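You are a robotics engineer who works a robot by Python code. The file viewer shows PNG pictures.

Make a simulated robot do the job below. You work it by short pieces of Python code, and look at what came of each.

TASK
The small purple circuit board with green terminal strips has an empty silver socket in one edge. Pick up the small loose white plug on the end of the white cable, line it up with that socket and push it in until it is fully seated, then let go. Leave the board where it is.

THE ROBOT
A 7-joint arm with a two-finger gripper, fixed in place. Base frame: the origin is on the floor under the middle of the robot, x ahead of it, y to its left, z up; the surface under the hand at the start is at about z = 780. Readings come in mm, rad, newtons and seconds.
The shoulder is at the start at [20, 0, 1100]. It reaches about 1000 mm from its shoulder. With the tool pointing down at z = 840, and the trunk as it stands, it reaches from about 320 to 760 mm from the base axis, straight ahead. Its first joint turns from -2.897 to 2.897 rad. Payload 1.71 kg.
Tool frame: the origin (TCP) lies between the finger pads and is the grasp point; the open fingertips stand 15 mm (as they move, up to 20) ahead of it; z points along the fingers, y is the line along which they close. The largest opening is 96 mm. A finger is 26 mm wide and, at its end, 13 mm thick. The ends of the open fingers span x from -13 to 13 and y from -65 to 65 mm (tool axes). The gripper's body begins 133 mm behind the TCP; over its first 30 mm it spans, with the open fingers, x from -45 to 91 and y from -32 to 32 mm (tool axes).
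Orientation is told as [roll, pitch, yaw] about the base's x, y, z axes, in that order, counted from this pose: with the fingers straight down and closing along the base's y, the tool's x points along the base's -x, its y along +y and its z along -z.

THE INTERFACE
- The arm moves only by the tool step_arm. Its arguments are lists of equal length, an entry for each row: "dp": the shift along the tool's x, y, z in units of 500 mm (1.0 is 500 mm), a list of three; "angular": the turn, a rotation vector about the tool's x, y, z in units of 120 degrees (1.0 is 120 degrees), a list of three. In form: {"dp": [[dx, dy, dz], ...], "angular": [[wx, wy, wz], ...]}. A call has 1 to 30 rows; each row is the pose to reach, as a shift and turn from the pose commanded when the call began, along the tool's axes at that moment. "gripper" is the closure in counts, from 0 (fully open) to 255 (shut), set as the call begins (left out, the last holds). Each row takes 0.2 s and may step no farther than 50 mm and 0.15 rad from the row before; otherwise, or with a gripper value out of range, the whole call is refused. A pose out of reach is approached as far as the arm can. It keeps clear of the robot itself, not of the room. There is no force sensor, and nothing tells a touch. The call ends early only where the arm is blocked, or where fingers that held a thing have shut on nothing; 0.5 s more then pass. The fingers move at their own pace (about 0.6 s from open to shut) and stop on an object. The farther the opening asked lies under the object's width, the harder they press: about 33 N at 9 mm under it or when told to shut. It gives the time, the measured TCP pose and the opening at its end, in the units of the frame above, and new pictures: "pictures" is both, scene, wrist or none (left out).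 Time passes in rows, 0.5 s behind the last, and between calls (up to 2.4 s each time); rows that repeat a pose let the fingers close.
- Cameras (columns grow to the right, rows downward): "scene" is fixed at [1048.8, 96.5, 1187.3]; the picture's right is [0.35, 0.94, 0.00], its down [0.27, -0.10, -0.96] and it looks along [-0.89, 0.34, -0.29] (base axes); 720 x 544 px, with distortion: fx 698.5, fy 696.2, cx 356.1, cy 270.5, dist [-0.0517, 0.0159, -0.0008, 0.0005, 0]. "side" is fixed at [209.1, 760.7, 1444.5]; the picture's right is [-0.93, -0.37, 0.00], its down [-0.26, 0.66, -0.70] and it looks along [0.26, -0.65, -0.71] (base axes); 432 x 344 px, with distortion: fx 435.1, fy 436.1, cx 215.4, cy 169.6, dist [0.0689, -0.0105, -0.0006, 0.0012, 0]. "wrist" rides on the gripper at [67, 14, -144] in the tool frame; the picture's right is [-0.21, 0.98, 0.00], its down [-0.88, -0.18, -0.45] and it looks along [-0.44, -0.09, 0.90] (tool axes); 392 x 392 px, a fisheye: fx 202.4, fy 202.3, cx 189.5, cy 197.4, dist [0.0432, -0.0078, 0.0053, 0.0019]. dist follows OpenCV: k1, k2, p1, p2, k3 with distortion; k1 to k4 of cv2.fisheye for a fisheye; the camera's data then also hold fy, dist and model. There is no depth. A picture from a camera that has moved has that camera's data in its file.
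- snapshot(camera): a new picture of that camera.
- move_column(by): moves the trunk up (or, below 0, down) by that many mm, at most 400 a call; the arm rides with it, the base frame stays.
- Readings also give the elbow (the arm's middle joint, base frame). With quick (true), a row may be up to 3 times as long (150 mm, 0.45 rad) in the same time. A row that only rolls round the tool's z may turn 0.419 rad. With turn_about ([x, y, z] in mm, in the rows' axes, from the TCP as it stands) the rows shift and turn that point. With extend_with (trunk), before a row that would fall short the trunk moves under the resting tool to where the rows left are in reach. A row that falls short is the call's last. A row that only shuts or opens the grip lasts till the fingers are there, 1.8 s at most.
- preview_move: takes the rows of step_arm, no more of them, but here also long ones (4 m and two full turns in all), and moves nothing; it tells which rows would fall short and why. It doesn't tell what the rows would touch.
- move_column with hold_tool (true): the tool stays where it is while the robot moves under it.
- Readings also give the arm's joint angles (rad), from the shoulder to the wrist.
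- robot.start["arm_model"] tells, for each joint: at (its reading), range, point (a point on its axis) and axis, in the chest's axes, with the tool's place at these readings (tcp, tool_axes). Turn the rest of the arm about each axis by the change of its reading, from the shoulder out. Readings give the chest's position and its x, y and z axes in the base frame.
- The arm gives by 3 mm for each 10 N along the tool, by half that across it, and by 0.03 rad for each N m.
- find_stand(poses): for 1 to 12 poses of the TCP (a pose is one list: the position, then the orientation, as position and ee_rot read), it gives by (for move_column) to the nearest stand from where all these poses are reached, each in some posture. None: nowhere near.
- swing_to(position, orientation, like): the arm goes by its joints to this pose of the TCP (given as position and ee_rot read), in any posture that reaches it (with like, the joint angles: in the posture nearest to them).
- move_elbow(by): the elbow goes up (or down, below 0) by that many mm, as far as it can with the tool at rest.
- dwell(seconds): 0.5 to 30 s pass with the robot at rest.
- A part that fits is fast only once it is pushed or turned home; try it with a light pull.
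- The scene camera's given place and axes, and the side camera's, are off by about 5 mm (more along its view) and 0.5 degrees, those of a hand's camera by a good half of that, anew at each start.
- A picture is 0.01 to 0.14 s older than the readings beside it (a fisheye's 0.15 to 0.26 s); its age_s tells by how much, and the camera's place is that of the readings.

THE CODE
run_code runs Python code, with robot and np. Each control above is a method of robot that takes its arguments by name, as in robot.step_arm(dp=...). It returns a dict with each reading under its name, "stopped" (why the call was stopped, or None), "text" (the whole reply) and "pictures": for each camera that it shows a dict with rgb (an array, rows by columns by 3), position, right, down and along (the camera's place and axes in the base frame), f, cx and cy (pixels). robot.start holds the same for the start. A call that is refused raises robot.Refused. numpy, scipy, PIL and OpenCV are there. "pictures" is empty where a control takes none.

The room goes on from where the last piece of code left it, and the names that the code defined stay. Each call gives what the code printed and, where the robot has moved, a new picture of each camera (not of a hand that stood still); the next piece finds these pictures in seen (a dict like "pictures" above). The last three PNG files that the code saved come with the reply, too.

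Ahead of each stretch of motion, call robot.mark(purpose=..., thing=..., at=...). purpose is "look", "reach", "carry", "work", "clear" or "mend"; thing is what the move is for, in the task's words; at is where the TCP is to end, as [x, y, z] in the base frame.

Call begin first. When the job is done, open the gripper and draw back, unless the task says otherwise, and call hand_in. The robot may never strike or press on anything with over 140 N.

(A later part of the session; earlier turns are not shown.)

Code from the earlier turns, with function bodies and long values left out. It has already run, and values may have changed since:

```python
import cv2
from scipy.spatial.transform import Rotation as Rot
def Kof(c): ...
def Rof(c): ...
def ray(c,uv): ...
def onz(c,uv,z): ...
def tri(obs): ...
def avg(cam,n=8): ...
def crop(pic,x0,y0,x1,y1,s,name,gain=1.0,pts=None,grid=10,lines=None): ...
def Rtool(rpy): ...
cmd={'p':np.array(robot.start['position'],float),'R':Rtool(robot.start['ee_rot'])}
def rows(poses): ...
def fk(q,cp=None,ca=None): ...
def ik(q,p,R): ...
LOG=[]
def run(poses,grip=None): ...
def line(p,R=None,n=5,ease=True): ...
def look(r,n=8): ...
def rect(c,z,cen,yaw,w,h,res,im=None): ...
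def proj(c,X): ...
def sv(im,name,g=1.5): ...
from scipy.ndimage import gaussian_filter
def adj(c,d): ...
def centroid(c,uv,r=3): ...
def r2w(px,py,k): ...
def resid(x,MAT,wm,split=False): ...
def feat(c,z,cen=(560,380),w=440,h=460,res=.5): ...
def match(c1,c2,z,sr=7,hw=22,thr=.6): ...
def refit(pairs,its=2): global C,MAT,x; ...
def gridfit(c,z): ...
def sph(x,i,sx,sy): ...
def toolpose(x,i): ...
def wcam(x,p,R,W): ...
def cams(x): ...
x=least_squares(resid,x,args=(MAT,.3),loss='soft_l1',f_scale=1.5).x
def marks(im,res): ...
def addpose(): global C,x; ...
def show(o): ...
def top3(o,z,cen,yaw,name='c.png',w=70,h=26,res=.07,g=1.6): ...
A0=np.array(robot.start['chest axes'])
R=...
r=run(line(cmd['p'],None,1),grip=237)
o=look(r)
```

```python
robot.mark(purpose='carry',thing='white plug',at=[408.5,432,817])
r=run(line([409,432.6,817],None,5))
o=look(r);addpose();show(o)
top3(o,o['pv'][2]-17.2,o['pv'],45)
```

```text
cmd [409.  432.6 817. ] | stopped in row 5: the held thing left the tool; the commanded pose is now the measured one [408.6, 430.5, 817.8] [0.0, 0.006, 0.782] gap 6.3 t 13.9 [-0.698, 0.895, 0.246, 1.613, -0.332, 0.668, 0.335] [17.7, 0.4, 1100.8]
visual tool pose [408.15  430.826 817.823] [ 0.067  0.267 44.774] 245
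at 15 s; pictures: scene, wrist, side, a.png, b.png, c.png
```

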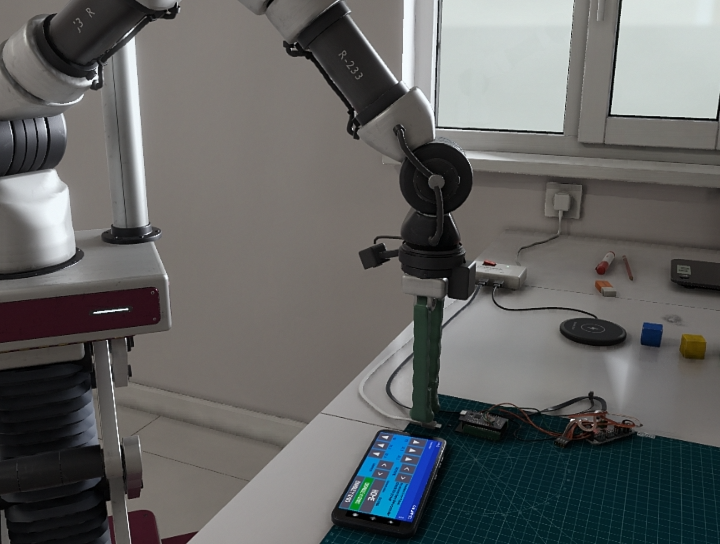

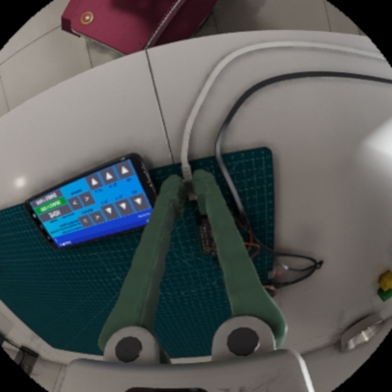

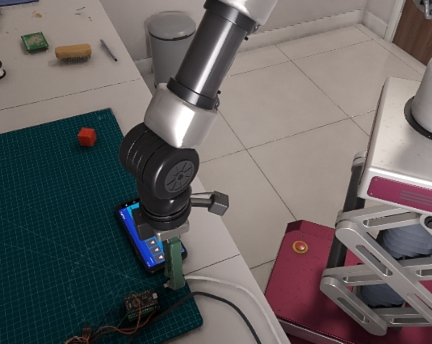

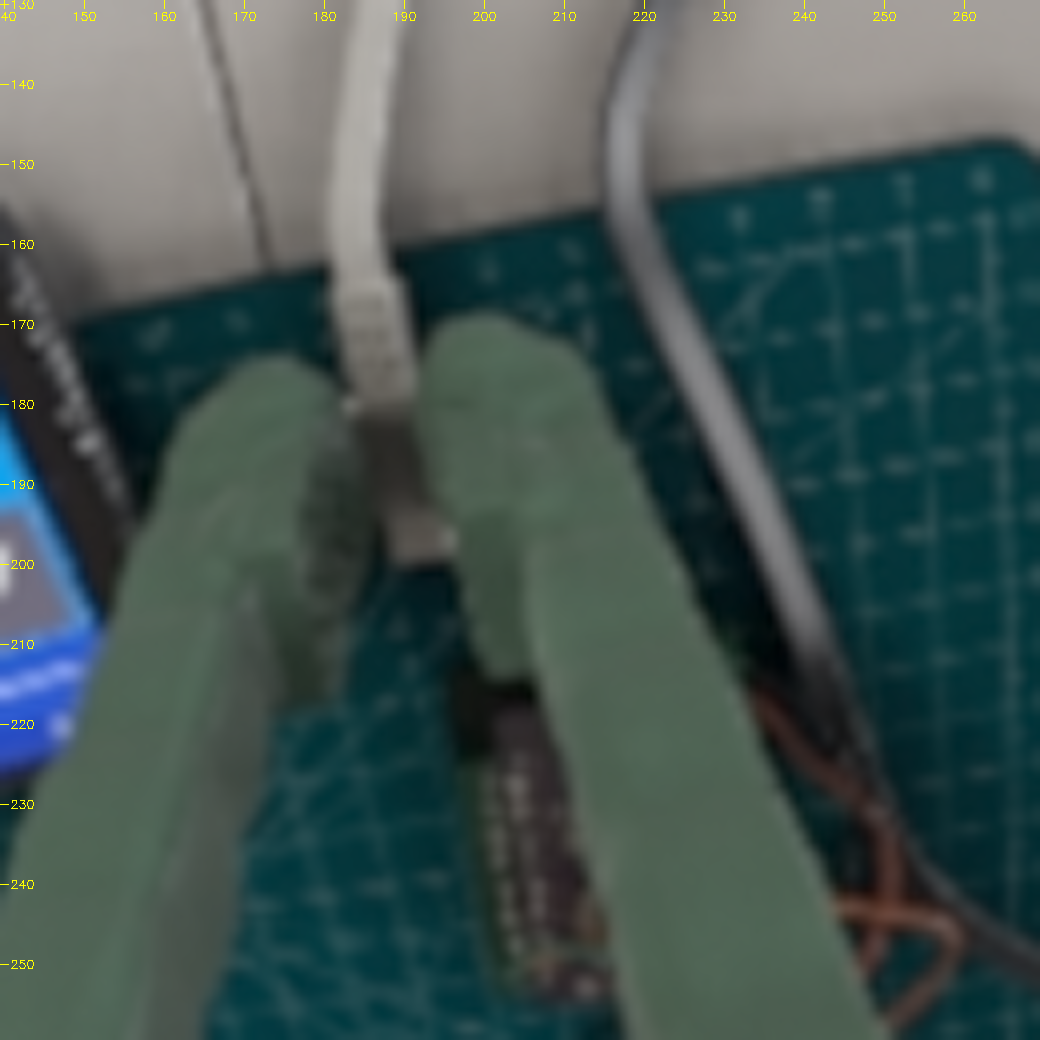

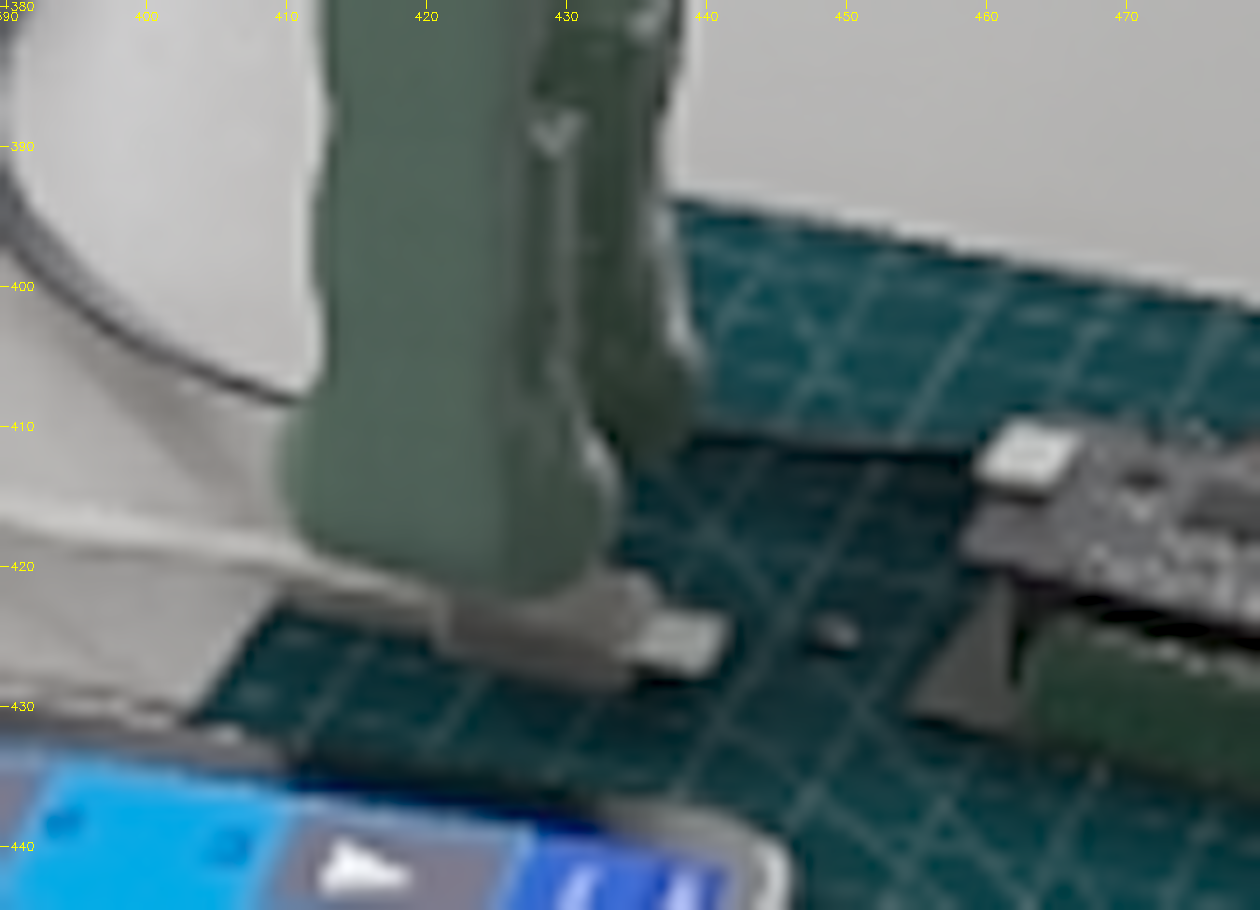

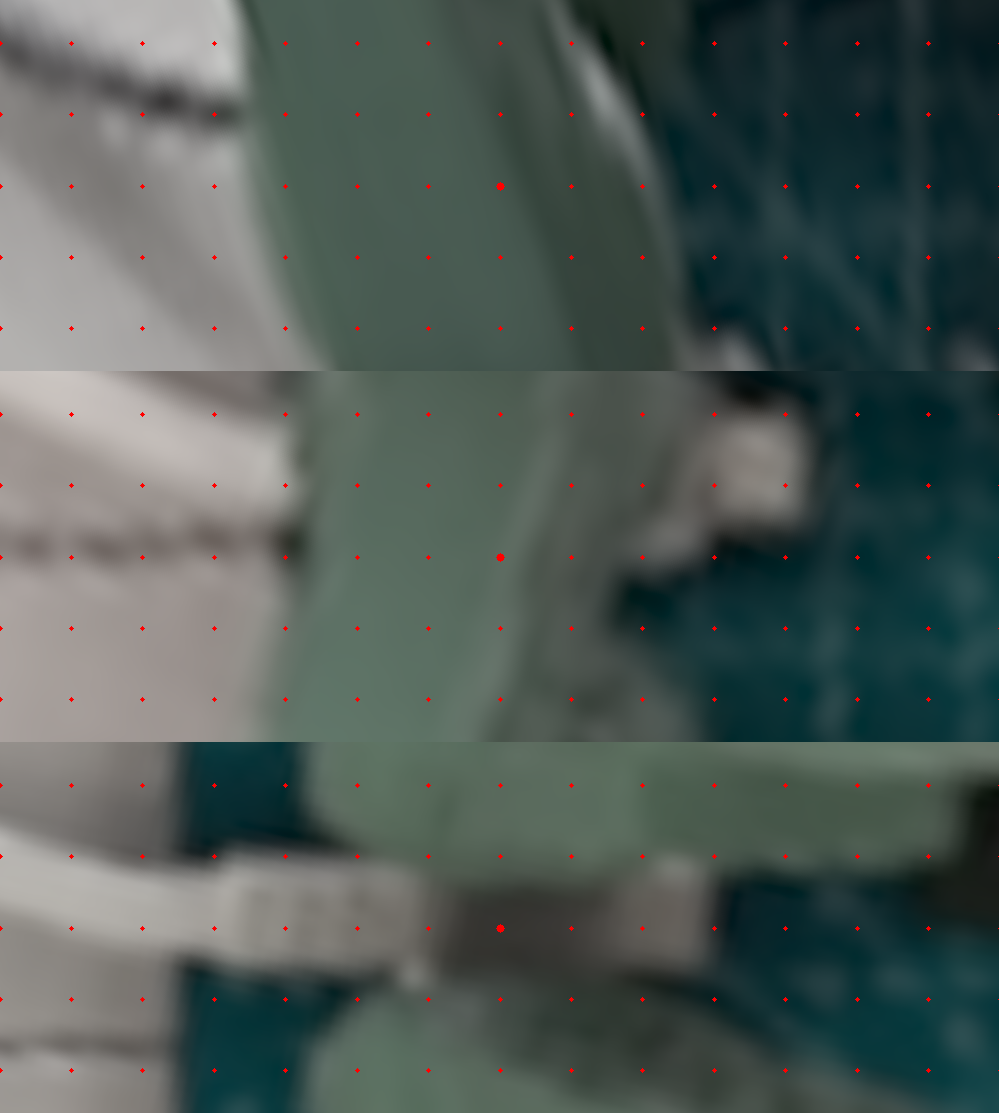

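```python
cmd['p']=np.array([408.4,430.7,817.8]);cmd['R']=Rtool([0.0,0.0055,0.782])
oS=o
print(tri([(C['S'],(321,412.5)),(C['D'],(238.8,253.8)),(C[0],(242.5,53)),(C[1],(174.5,66.5)),(C[2],(152.5,49.5))]))
def ridge(c,z,a,l0,cen=(411,427.3),dark=False,hw=6):
    A=np.array([1,1,0])/2**.5;L=np.array([-1,1,0])/2**.5
    ls=np.arange(l0-hw,l0+hw,.1);vs=[]
    for da in (-2,-1,0,1,2):
        uv=proj(c,np.r_[cen,z]+(a+da)*A+ls[:,None]*L).astype(np.float32)
        vs.append(cv2.remap(c['rgb'].mean(2).astype(np.float32),uv[None,:,0],uv[None,:,1],cv2.INTER_CUBIC)[0])
    v=np.mean(vs,0);v=-v if dark else v
    w=(v-(v.max()+np.median(v))/2).clip(0);return (w*ls).sum()/w.sum()
for z in (780,782,784):
    print(z,[np.round(np.mean([ridge(c,z,a,-5,dark=True) for a in range(-70,-39,5)]),2) for c in (C['S'],C['D'],C[1],C[2])])
sv(np.vstack([marks(rect(c,784.3,(380,400),np.radians(45),130,50,.12)[0],.12) for c in (C['S'],C['D'],C[2])]),'a.png',1.0)
sv(np.vstack([rect(c,784,(380,440),np.radians(45),260,200,.33)[0] for c in (oS['Wc'],oS['Dc'])]),'b.png',1.2)
```

```text
(array([326.532, 333.956, 778.767]), [array([-0.67 ,  0.071]), array([1.188, 0.31 ]), array([ 0.746, -0.002]), array([-0.899,  0.845]), array([-0.595,  0.641])])
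780 [np.float64(-7.86), np.float64(-6.64), np.float64(-6.91), np.float64(-6.82)]
782 [np.float64(-9.76), np.float64(-5.47), np.float64(-6.83), np.float64(-6.58)]
784 [np.float64(-0.15), np.float64(-4.31), np.float64(-6.75), np.float64(-6.35)]
at 15 s; pictures: a.png, b.png
```

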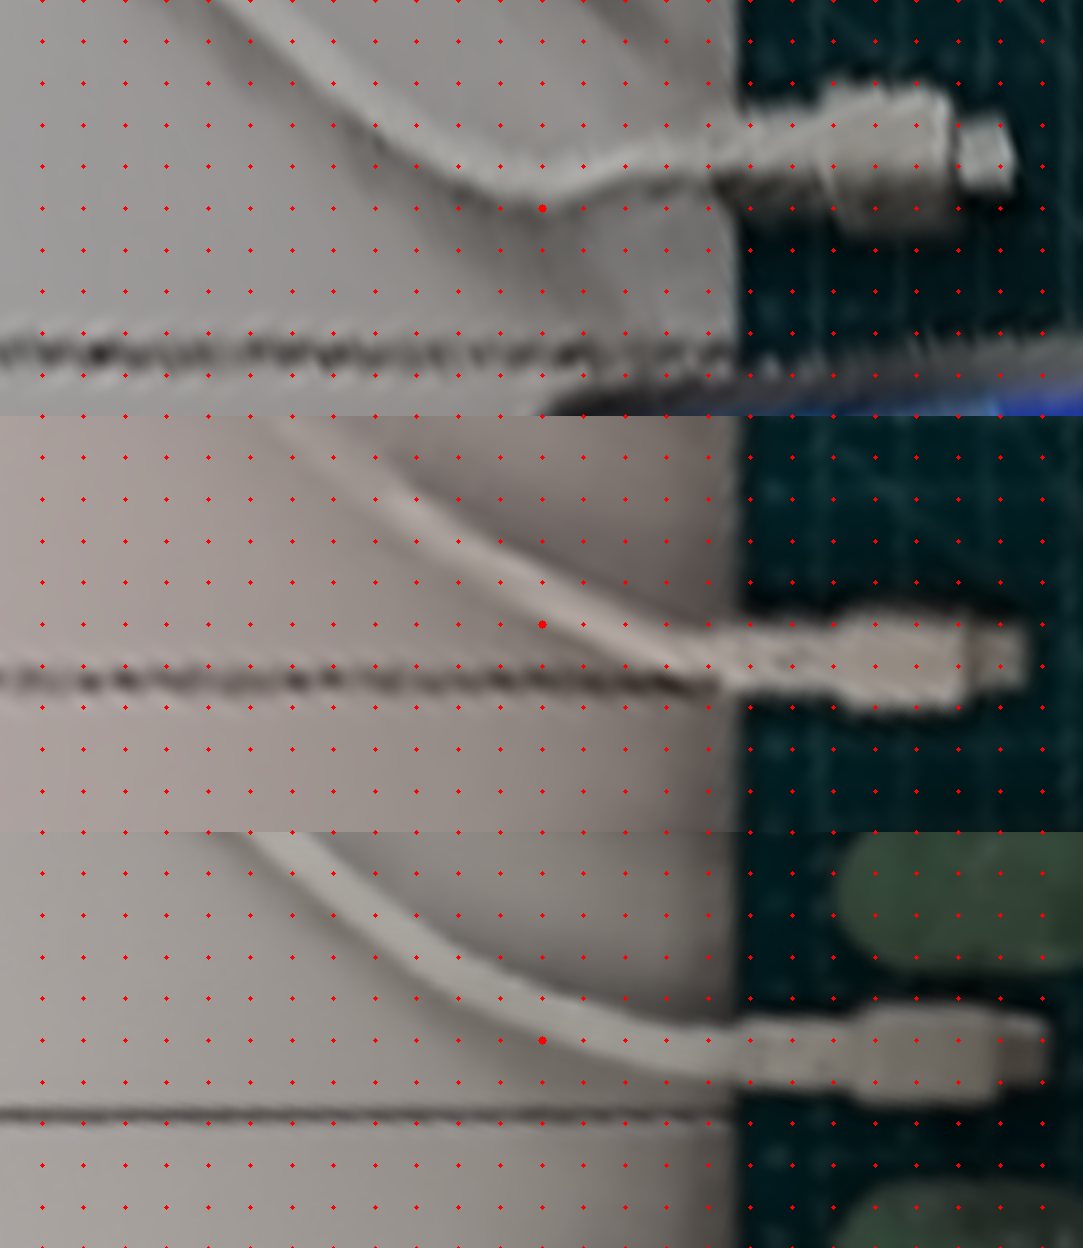

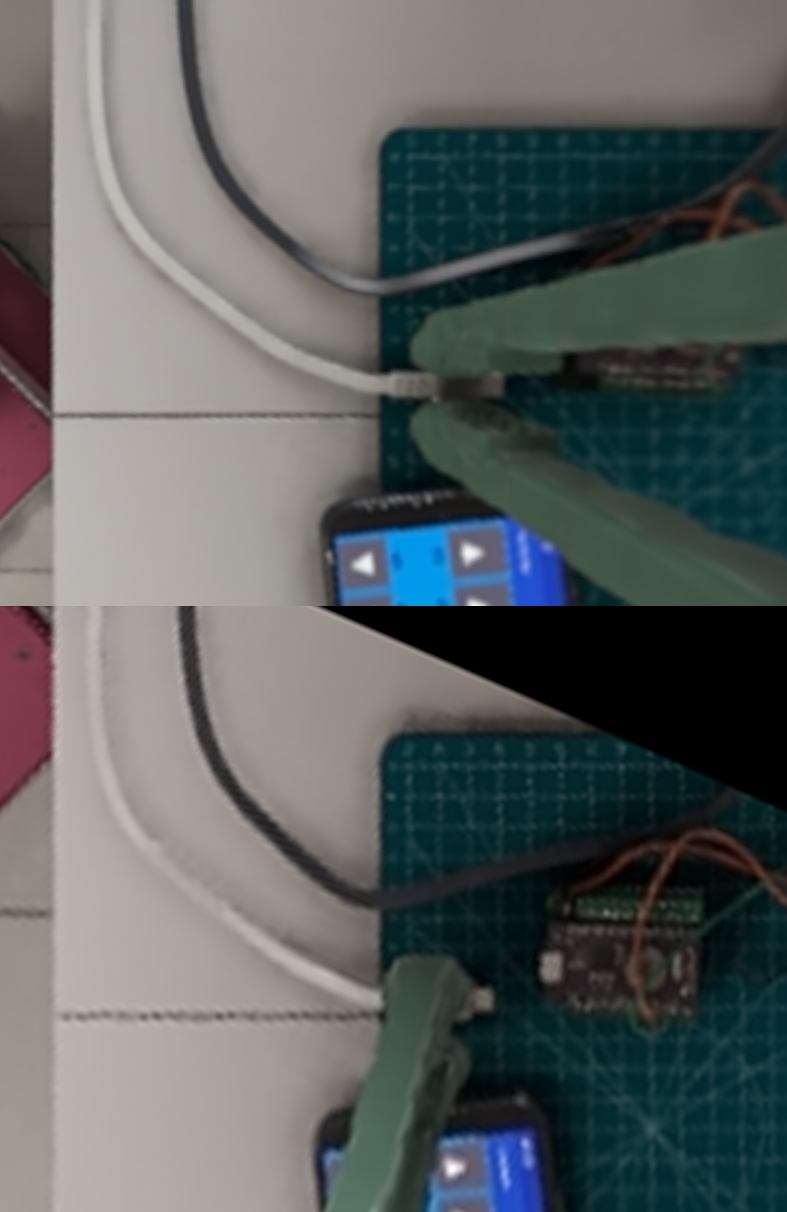

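```python
def sd_part(Q,x0,x1,w,h,rho):
    a=np.abs(Q[...,1])-(w/2-rho);b=np.abs(Q[...,2])-(h/2-rho)
    d2=np.hypot(np.maximum(a,0),np.maximum(b,0))+np.minimum(np.maximum(a,b),0)-rho
    return np.maximum(d2,np.abs(Q[...,0]-(x0+x1)/2)-(x1-x0)/2)
def planes(x0,x1,w,h,rho,n=24):
    t=np.arange(n)*2*np.pi/n;N=np.c_[0*t,np.cos(t),np.sin(t)]
    d=np.abs(N[:,1])*(w/2-rho)+np.abs(N[:,2])*(h/2-rho)+rho
    return np.vstack([N,[1,0,0],[-1,0,0]]),np.r_[d,x1,-x0]
def cast(o,D,parts):
    T=np.full(len(D),1e9);ID=np.full(len(D),-1);NN=np.zeros((len(D),3))
    for k,p in enumerate(parts):
        N,d=planes(*p);den=D@N.T;num=d-N@o
        t=num/np.where(np.abs(den)<1e-9,1e-9,den)
        te=np.where(den<0,t,-1e9);j=te.argmax(1);t0=te.max(1);t1=np.where(den>=0,t,1e9).min(1)
        m=(t0<t1)&(t0<T);T[m]=t0[m];ID[m]=k;NN[m]=N[j[m]]
    return ID,NN
SS=5
class View:
    def __init__(s,c,box,maskf=None):
        s.c=c;s.box=box;x0,y0,x1,y1=box;s.h,s.w=y1-y0,x1-x0
        U,V=np.meshgrid(x0-.5+(np.arange(s.w*SS)+.5)/SS,y0-.5+(np.arange(s.h*SS)+.5)/SS)
        rg=np.random.default_rng(0);U=U+rg.uniform(-.5,.5,U.shape)/SS;V=V+rg.uniform(-.5,.5,U.shape)/SS
        s.D=ray(c,np.c_[U.ravel(),V.ravel()]);s.im=c['rgb'][y0:y1,x0:x1].astype(float)
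        U,V=np.meshgrid(np.arange(x0,x1),np.arange(y0,y1));s.uv=np.c_[U.ravel(),V.ravel()].astype(float)
        s.m=np.ones(s.h*s.w,bool) if maskf is None else maskf(s)
    def res(s,p,R,parts,sig,ret=False):
        ID,N=cast(R.T@(s.c['position']-p),s.D@R,parts);B=[(ID<0)*1.]
        for k in range(len(parts)):
            m=(ID==k)*1.;B+=[m,m*(N[:,2]-1)*.5,m*N[:,1]*.3,m*N[:,0]*.3]
        B=np.array(B,np.float32).reshape(-1,s.h,SS,s.w,SS).mean((2,4))
        B=gaussian_filter(B,(0,sig,sig),mode='nearest',truncate=6).reshape(len(B),-1).T
        u=(s.uv-s.uv.mean(0))/20;B=np.c_[B,B[:,:1]*u]
        Y=s.im.reshape(-1,3);A=B[s.m]
        co=np.linalg.solve(A.T@A+.01*np.eye(B.shape[1]),A.T@Y[s.m])
        if ret: return ((B@co)*s.m[:,None]).reshape(s.im.shape)
        return ((A@co-Y[s.m])*[1,.5,.5]).ravel()
def mkview(c,p,R,xr,w,h,pad=2.5,excl=None):
    cor=np.array([[a,b,d] for a in xr for b in (-w/2,w/2) for d in (-h/2,h/2)])@R.T+p
    uv=proj(c,cor);hull=cv2.convexHull(uv.astype(np.float32))
    box=tuple(np.r_[np.floor(uv.min(0)-pad-2),np.ceil(uv.max(0)+pad+3)].astype(int))
    def mf(s):
        m=np.array([cv2.pointPolygonTest(hull,(float(u),float(v)),True)>-pad for u,v in s.uv])
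        return m if excl is None else m&~excl(s)
    return View(c,box,mf)
def Rp(a): return Rot.from_euler('xyz',a,degrees=True).as_matrix()
def gn(f,v,step,its=8):
    v=np.array(v,float);step=np.array(step,float)
    for it in range(its):
        e=f(v);J=np.array([(f(v+step[i]*np.eye(len(v))[i])-f(v-step[i]*np.eye(len(v))[i]))/2 for i in range(len(v))]).T
        H=J.T@J;d=np.linalg.solve(H+.02*np.diag(np.diag(H))+1e-6*np.eye(len(v)),-J.T@e)*step
        for al in (1,.5,.2,0):
            if (f(v+al*d)**2).sum()<=(e**2).sum(): break
        v=v+al*d
        if al==0: break
    return v,np.sqrt(np.diag(np.linalg.pinv(H)))*step*e.std()*2,e.std()
def panel(Vs,ims,name,s=14):
    T=[np.vstack([cv2.resize(a.astype(np.float32),None,fx=s,fy=s,interpolation=cv2.INTER_NEAREST) for a in (V.im,im)]) for V,im in zip(Vs,ims)]
    H=max(t.shape[0] for t in T);sv(np.hstack([np.pad(t,((0,H-t.shape[0]),(0,6),(0,0))) for t in T]),name,1.4)
A45=np.array([1,1,0])/2**.5;L45=np.array([-1,1,0])/2**.5
pf=np.array([411,427.3,788.5])+10.3*A45+1.1*L45
Vs=[mkview(c,pf,Rp([0,0,45]),(-22,7),11,6) for c in (C['S'],C['D'],C[2],C[3])]
def partsof(v): return [(0,v[0],v[1],v[2],v[2]/2*.95),(-v[3],0,v[4],v[5],min(v[6],v[5]/2)),(-30,-v[3],v[7],v[8],min(v[9],v[8]/2))]
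def f(v): return np.concatenate([V.res(v[:3],Rp(v[3:6]),partsof(v[6:16]),v[16+min(i,2)]) for i,V in enumerate(Vs)])
import time;t0=time.time()
v,sd,e=gn(f,np.r_[pf,0,0,45,6.8,8.3,2.4,15.3,11,6,2,7.5,5.5,2,.6,.6,.7],[.1]*3+[2,.7,.7]+[.15]*10+[.05]*3,6)
print(v,sd,e,time.time()-t0,sep='\n');vplug=v
panel(Vs,[V.res(v[:3],Rp(v[3:6]),partsof(v[6:16]),v[16+min(i,2)],True) for i,V in enumerate(Vs)],'a.png',11)
```

```text
[417.497 435.526 788.273   1.329   0.272  44.893   6.82    7.854   1.897  14.683  11.015   4.977   1.42    7.517   3.534   0.704   0.432   0.441   0.874]
[0.029 0.027 0.033 0.391 0.14  0.099 0.069 0.093 0.106 0.068 0.085 0.113 0.121 0.094 0.148 0.156 0.019 0.021 0.024]
5.174360134710498
29.418806791305542
at 15 s; pictures: a.png
```

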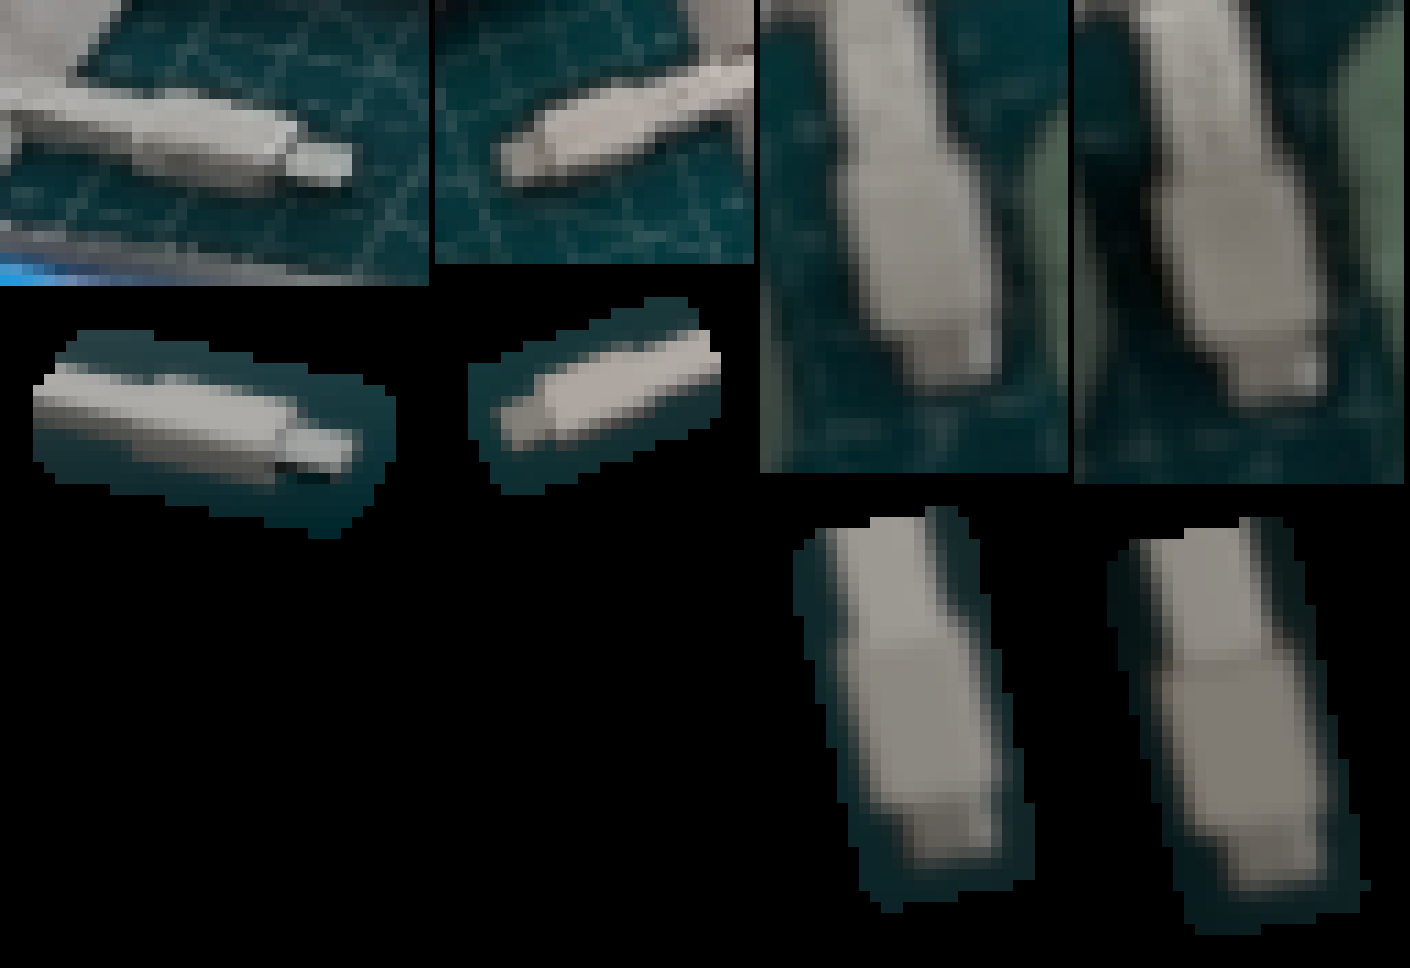

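```python
def AL(p): d=np.array(p)-[411,427.3,0];return np.array([d@A45,d@L45,d[2]])
def XY(a,l,z): return np.array([411,427.3,z])+a*A45+l*L45
def green(s):
    im=s.im;m=(im[...,1]>im[...,0]*1.10)&(im[...,1]>im[...,2]*1.04)&(im[...,0]>.55*im[...,1])
    return cv2.dilate(m.astype(np.uint8),np.ones((2,2))).ravel()>0
PARTS=partsof(vplug[6:16]);PARTS[2]=(-28.3,)+PARTS[2][1:];SIG=vplug[16:]
def fitplug(o,p,ang,xr=(-26,7),keys=('Sc','Dc','Wc'),name='c.png',its=6):
    Vs=[mkview(o[k],p,Rp(ang),xr,11,6,excl=green) for k in keys];sg=[SIG['SDW'.index(k[0])] for k in keys]
    f=lambda v:np.concatenate([V.res(v[:3],Rp(v[3:6]),PARTS,s) for V,s in zip(Vs,sg)])
    v,sd,e=gn(f,np.r_[p,ang],[.15]*3+[2,.7,.7],its)
    print('plug face',v,'AL',AL(v[:3]),'sd',sd,round(e,1))
    if name: panel(Vs,[V.res(v[:3],Rp(v[3:6]),PARTS,s,True) for V,s in zip(Vs,sg)],name,11)
    return v
print(AL(oS['pv']));v=fitplug(oS,XY(13.7,4.4,788.3),[0,0,45],name=None)
tgt=XY(1.5,AL(v[:3])[1],805.0)
robot.mark(purpose='mend',thing='white plug',at=tgt.tolist())
r=run(line(tgt,Rtool([0,0,np.radians(45)]),5),grip=214)
o=look(r);addpose();show(o);print(AL(o['pv']))
top3(o,788.3,o['pv'],45)
```

```text
[  0.478   4.509 817.823]
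plug face [417.155 439.422 789.092   3.688   0.467  44.525] AL [ 12.924   4.22  789.092] sd [0.056 0.056 0.057 0.992 0.239 0.203] 5.2
cmd [409.077 431.344 805.   ] | None [408.8, 431.3, 805.9] [-0.001, -0.004, 0.782] gap 15.7 t 15.9 [-0.707, 0.915, 0.234, 1.616, -0.339, 0.637, 0.344] [17.2, 0.1, 1100.9]
visual tool pose [408.342 431.472 805.483] [ 0.104  0.284 44.757] 235
[  1.071   4.83  805.483]
at 16 s; pictures: scene, wrist, side, a.png, b.png, c.png
```

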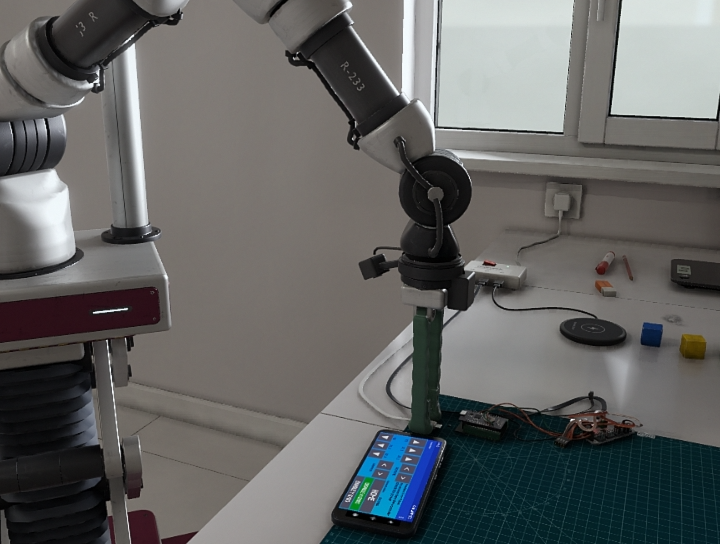

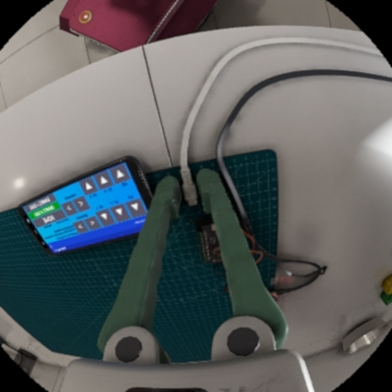

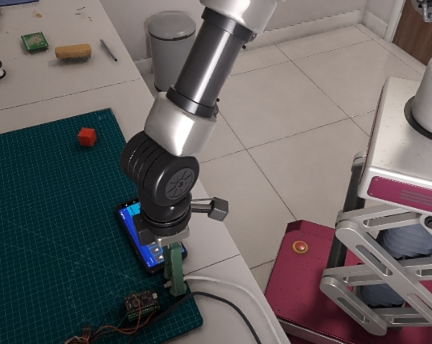

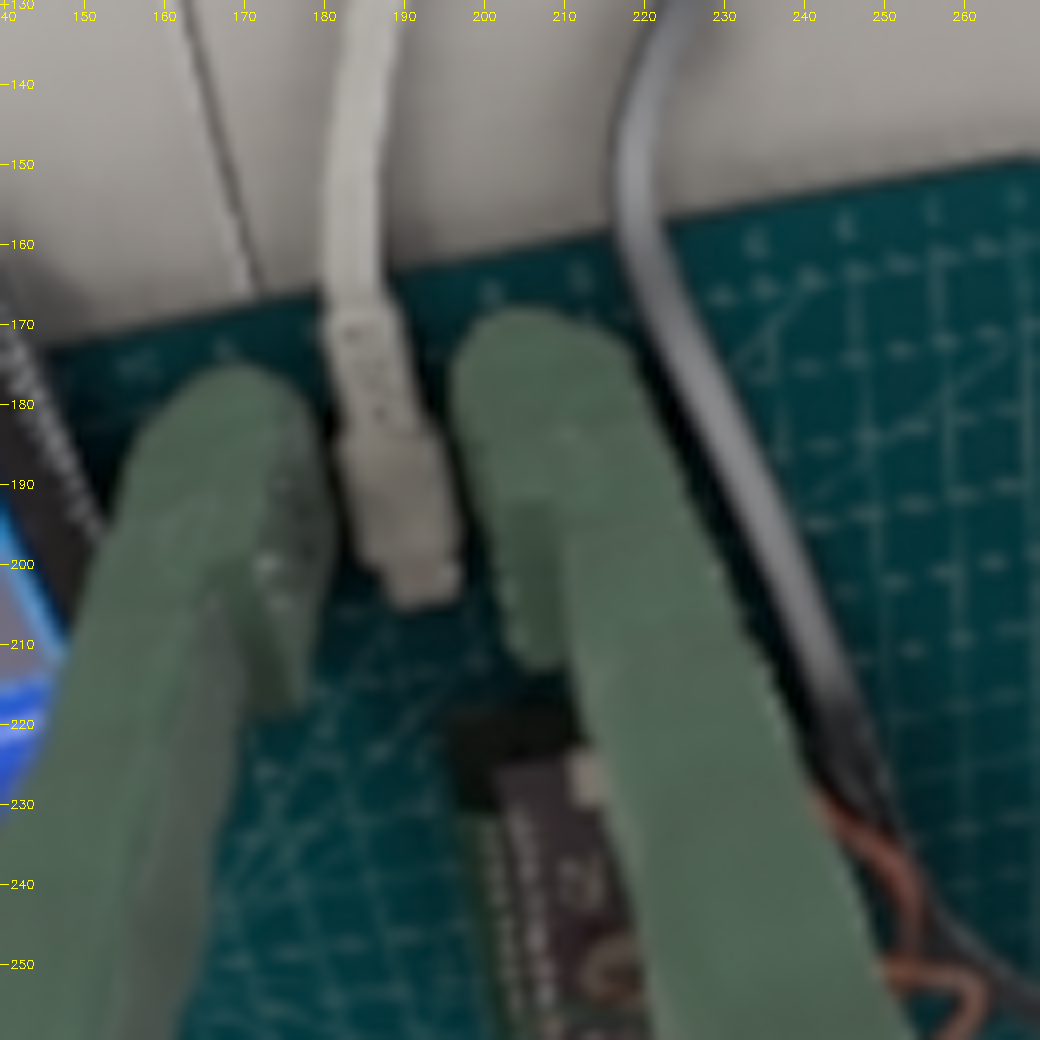

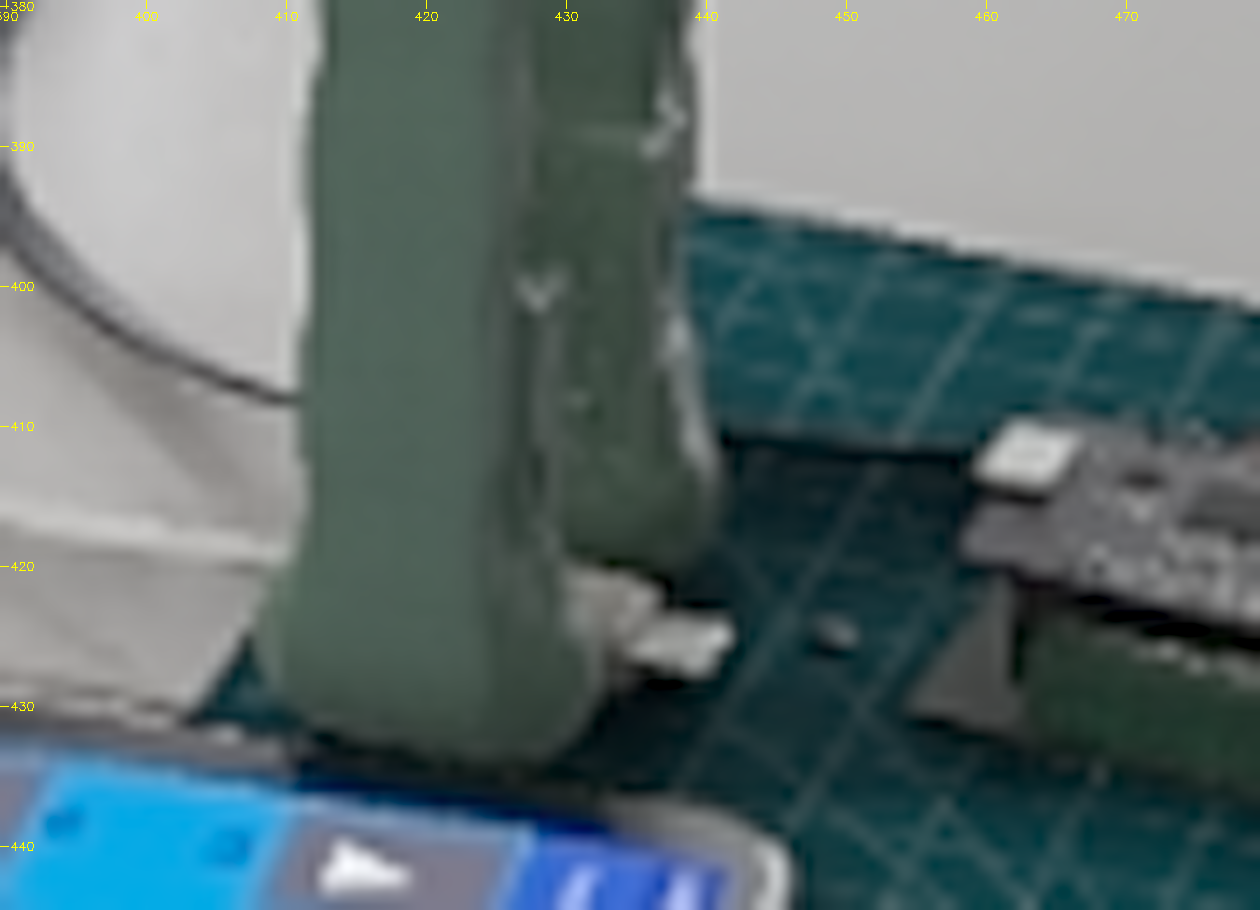

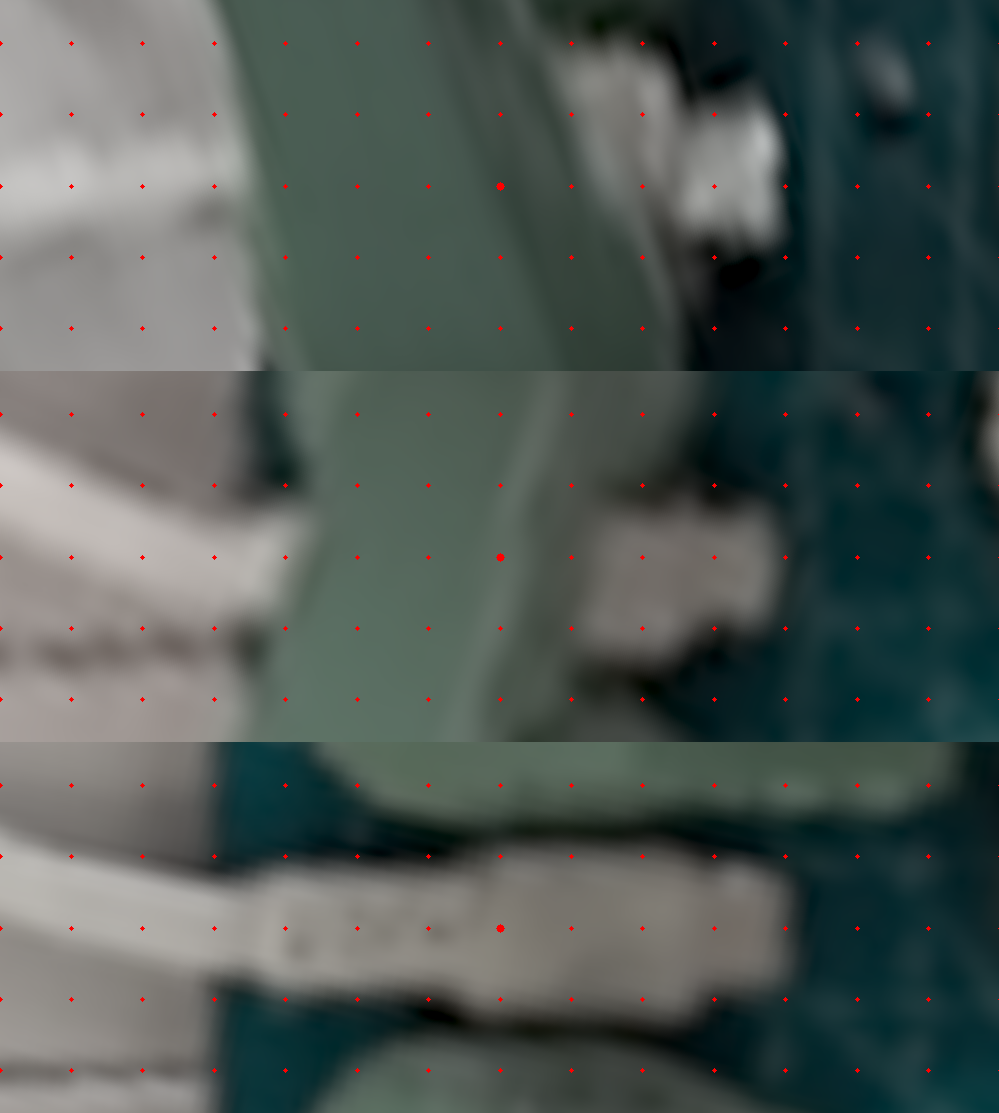

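```python
tgt=cmd['p']-16.3*A45+[0,0,.4]
robot.mark(purpose='mend',thing='white plug',at=tgt.tolist())
r=run(line(cmd['p'],None,1),grip=236)
r=run(line(tgt,None,8))
o=look(r);addpose();show(o);print(AL(o['pv']))
top3(o,788.3,XY(-17.8,4.5,0),45)
```

```text
cmd [409.077 431.344 805.   ] | None [408.7, 431.7, 809.5] [-0.001, -0.004, 0.78] gap 5.2 t 16.6 [-0.705, 0.909, 0.236, 1.616, -0.339, 0.642, 0.342] [17.1, -0.1, 1100.9]
cmd [397.551 419.819 805.4  ] | None [396.6, 418.7, 807.7] [0.006, -0.001, 0.788] gap 1.8 t 18.9 [-0.698, 0.881, 0.237, 1.686, -0.339, 0.602, 0.344] [17.5, -0.2, 1100.9]
visual tool pose [397.013 418.547 808.472] [ 0.354 -0.122 45.079] 228
[-16.079   3.701 808.472]
at 19 s; pictures: scene, wrist, side, a.png, b.png, c.png
```

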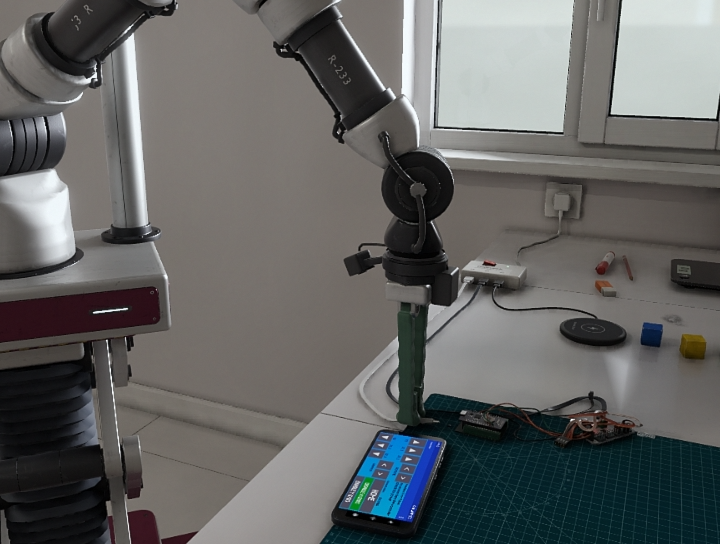

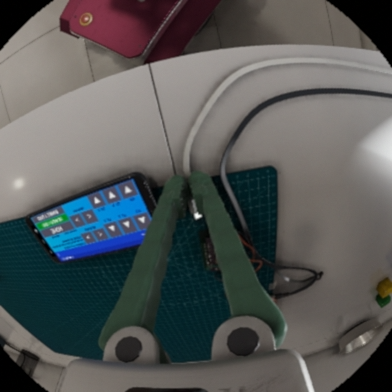

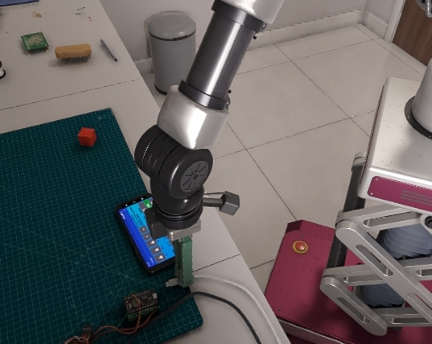

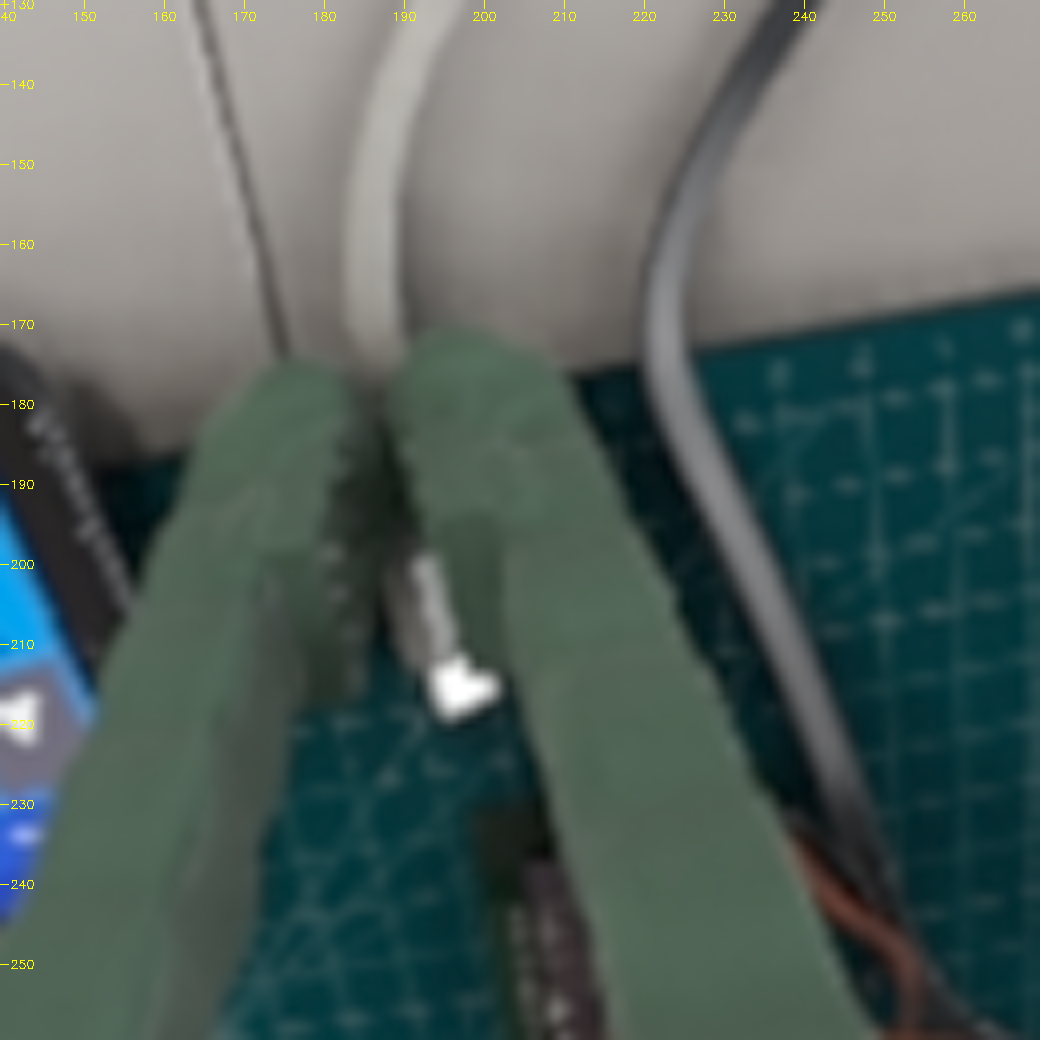

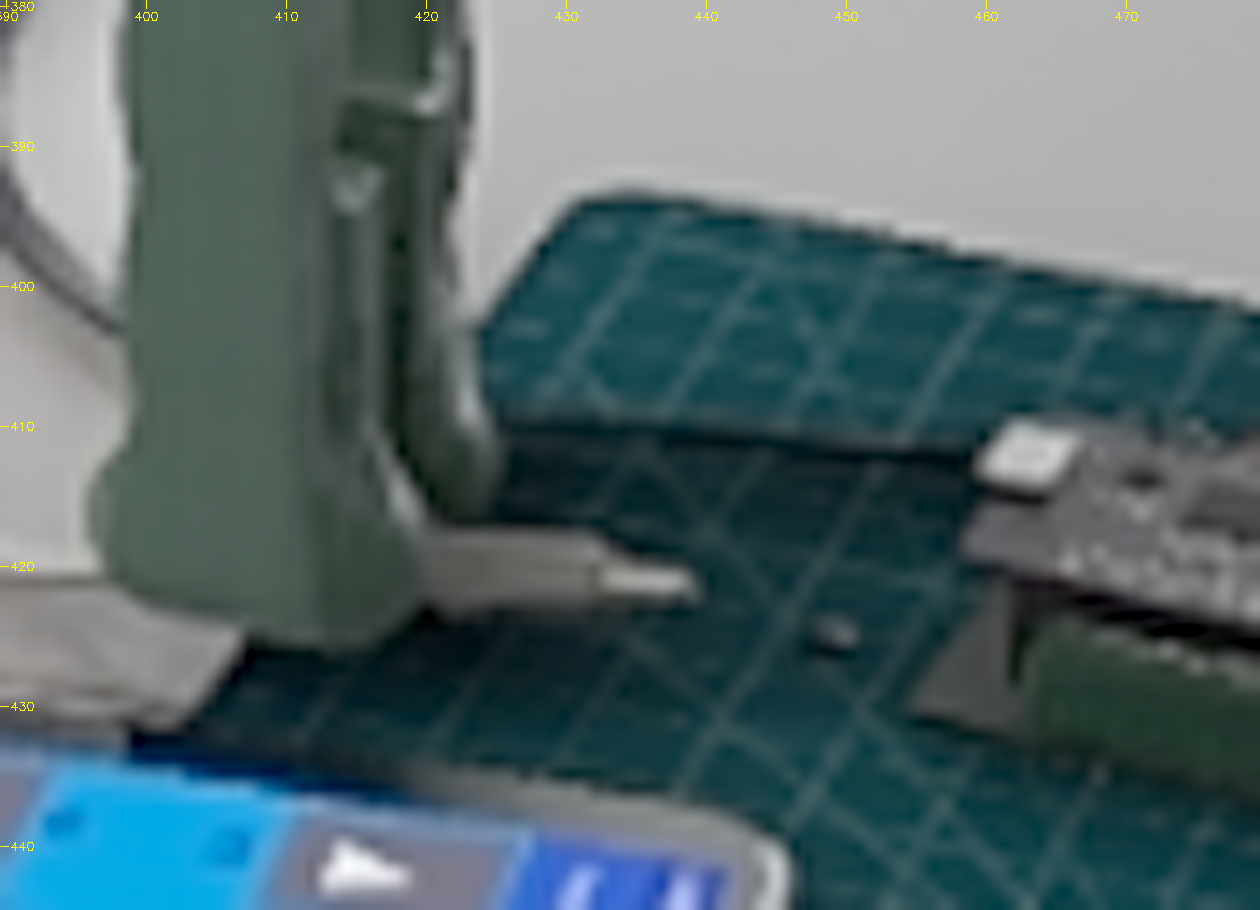

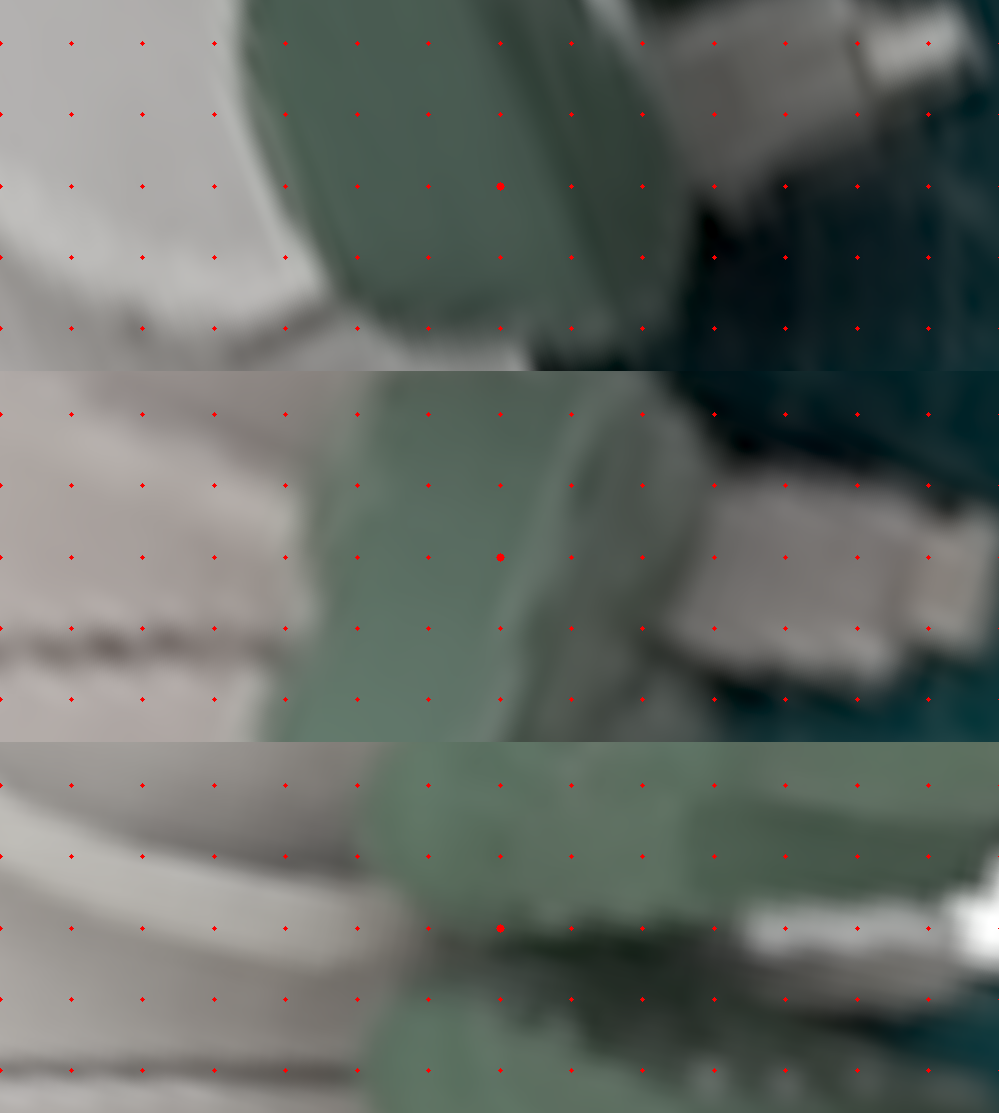

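```python
tgt=XY(20,4.5,818)
robot.mark(purpose='mend',thing='white plug',at=tgt.tolist())
R=cmd['R'];a0=AL(cmd['p'])
ps=[(XY(a0[0],a0[1],z),R) for z in (807.5,810,813)]+[(XY(-13,4.3,816.5),R),(XY(-6,4.4,818.5),R),(XY(5,4.5,819),R),(XY(15,4.5,818.5),R),(tgt,R)]
r=run(ps)
o=look(r);addpose();show(o);print(AL(o['pv']))
top3(o,788.3,XY(10,4.5,0),45)
```

```text
cmd [421.96  444.624 818.   ] | None [421.3, 443.2, 818.3] [0.001, -0.004, 0.786] gap 6.4 t 21.2 [-0.7, 0.923, 0.248, 1.543, -0.326, 0.705, 0.316] [19.2, -0.6, 1100.4]
visual tool pose [421.978 443.318 817.918] [ 0.051 -0.118 45.026] 240
[ 19.089   3.564 817.918]
at 21 s; pictures: scene, wrist, side, a.png, b.png, c.png
```

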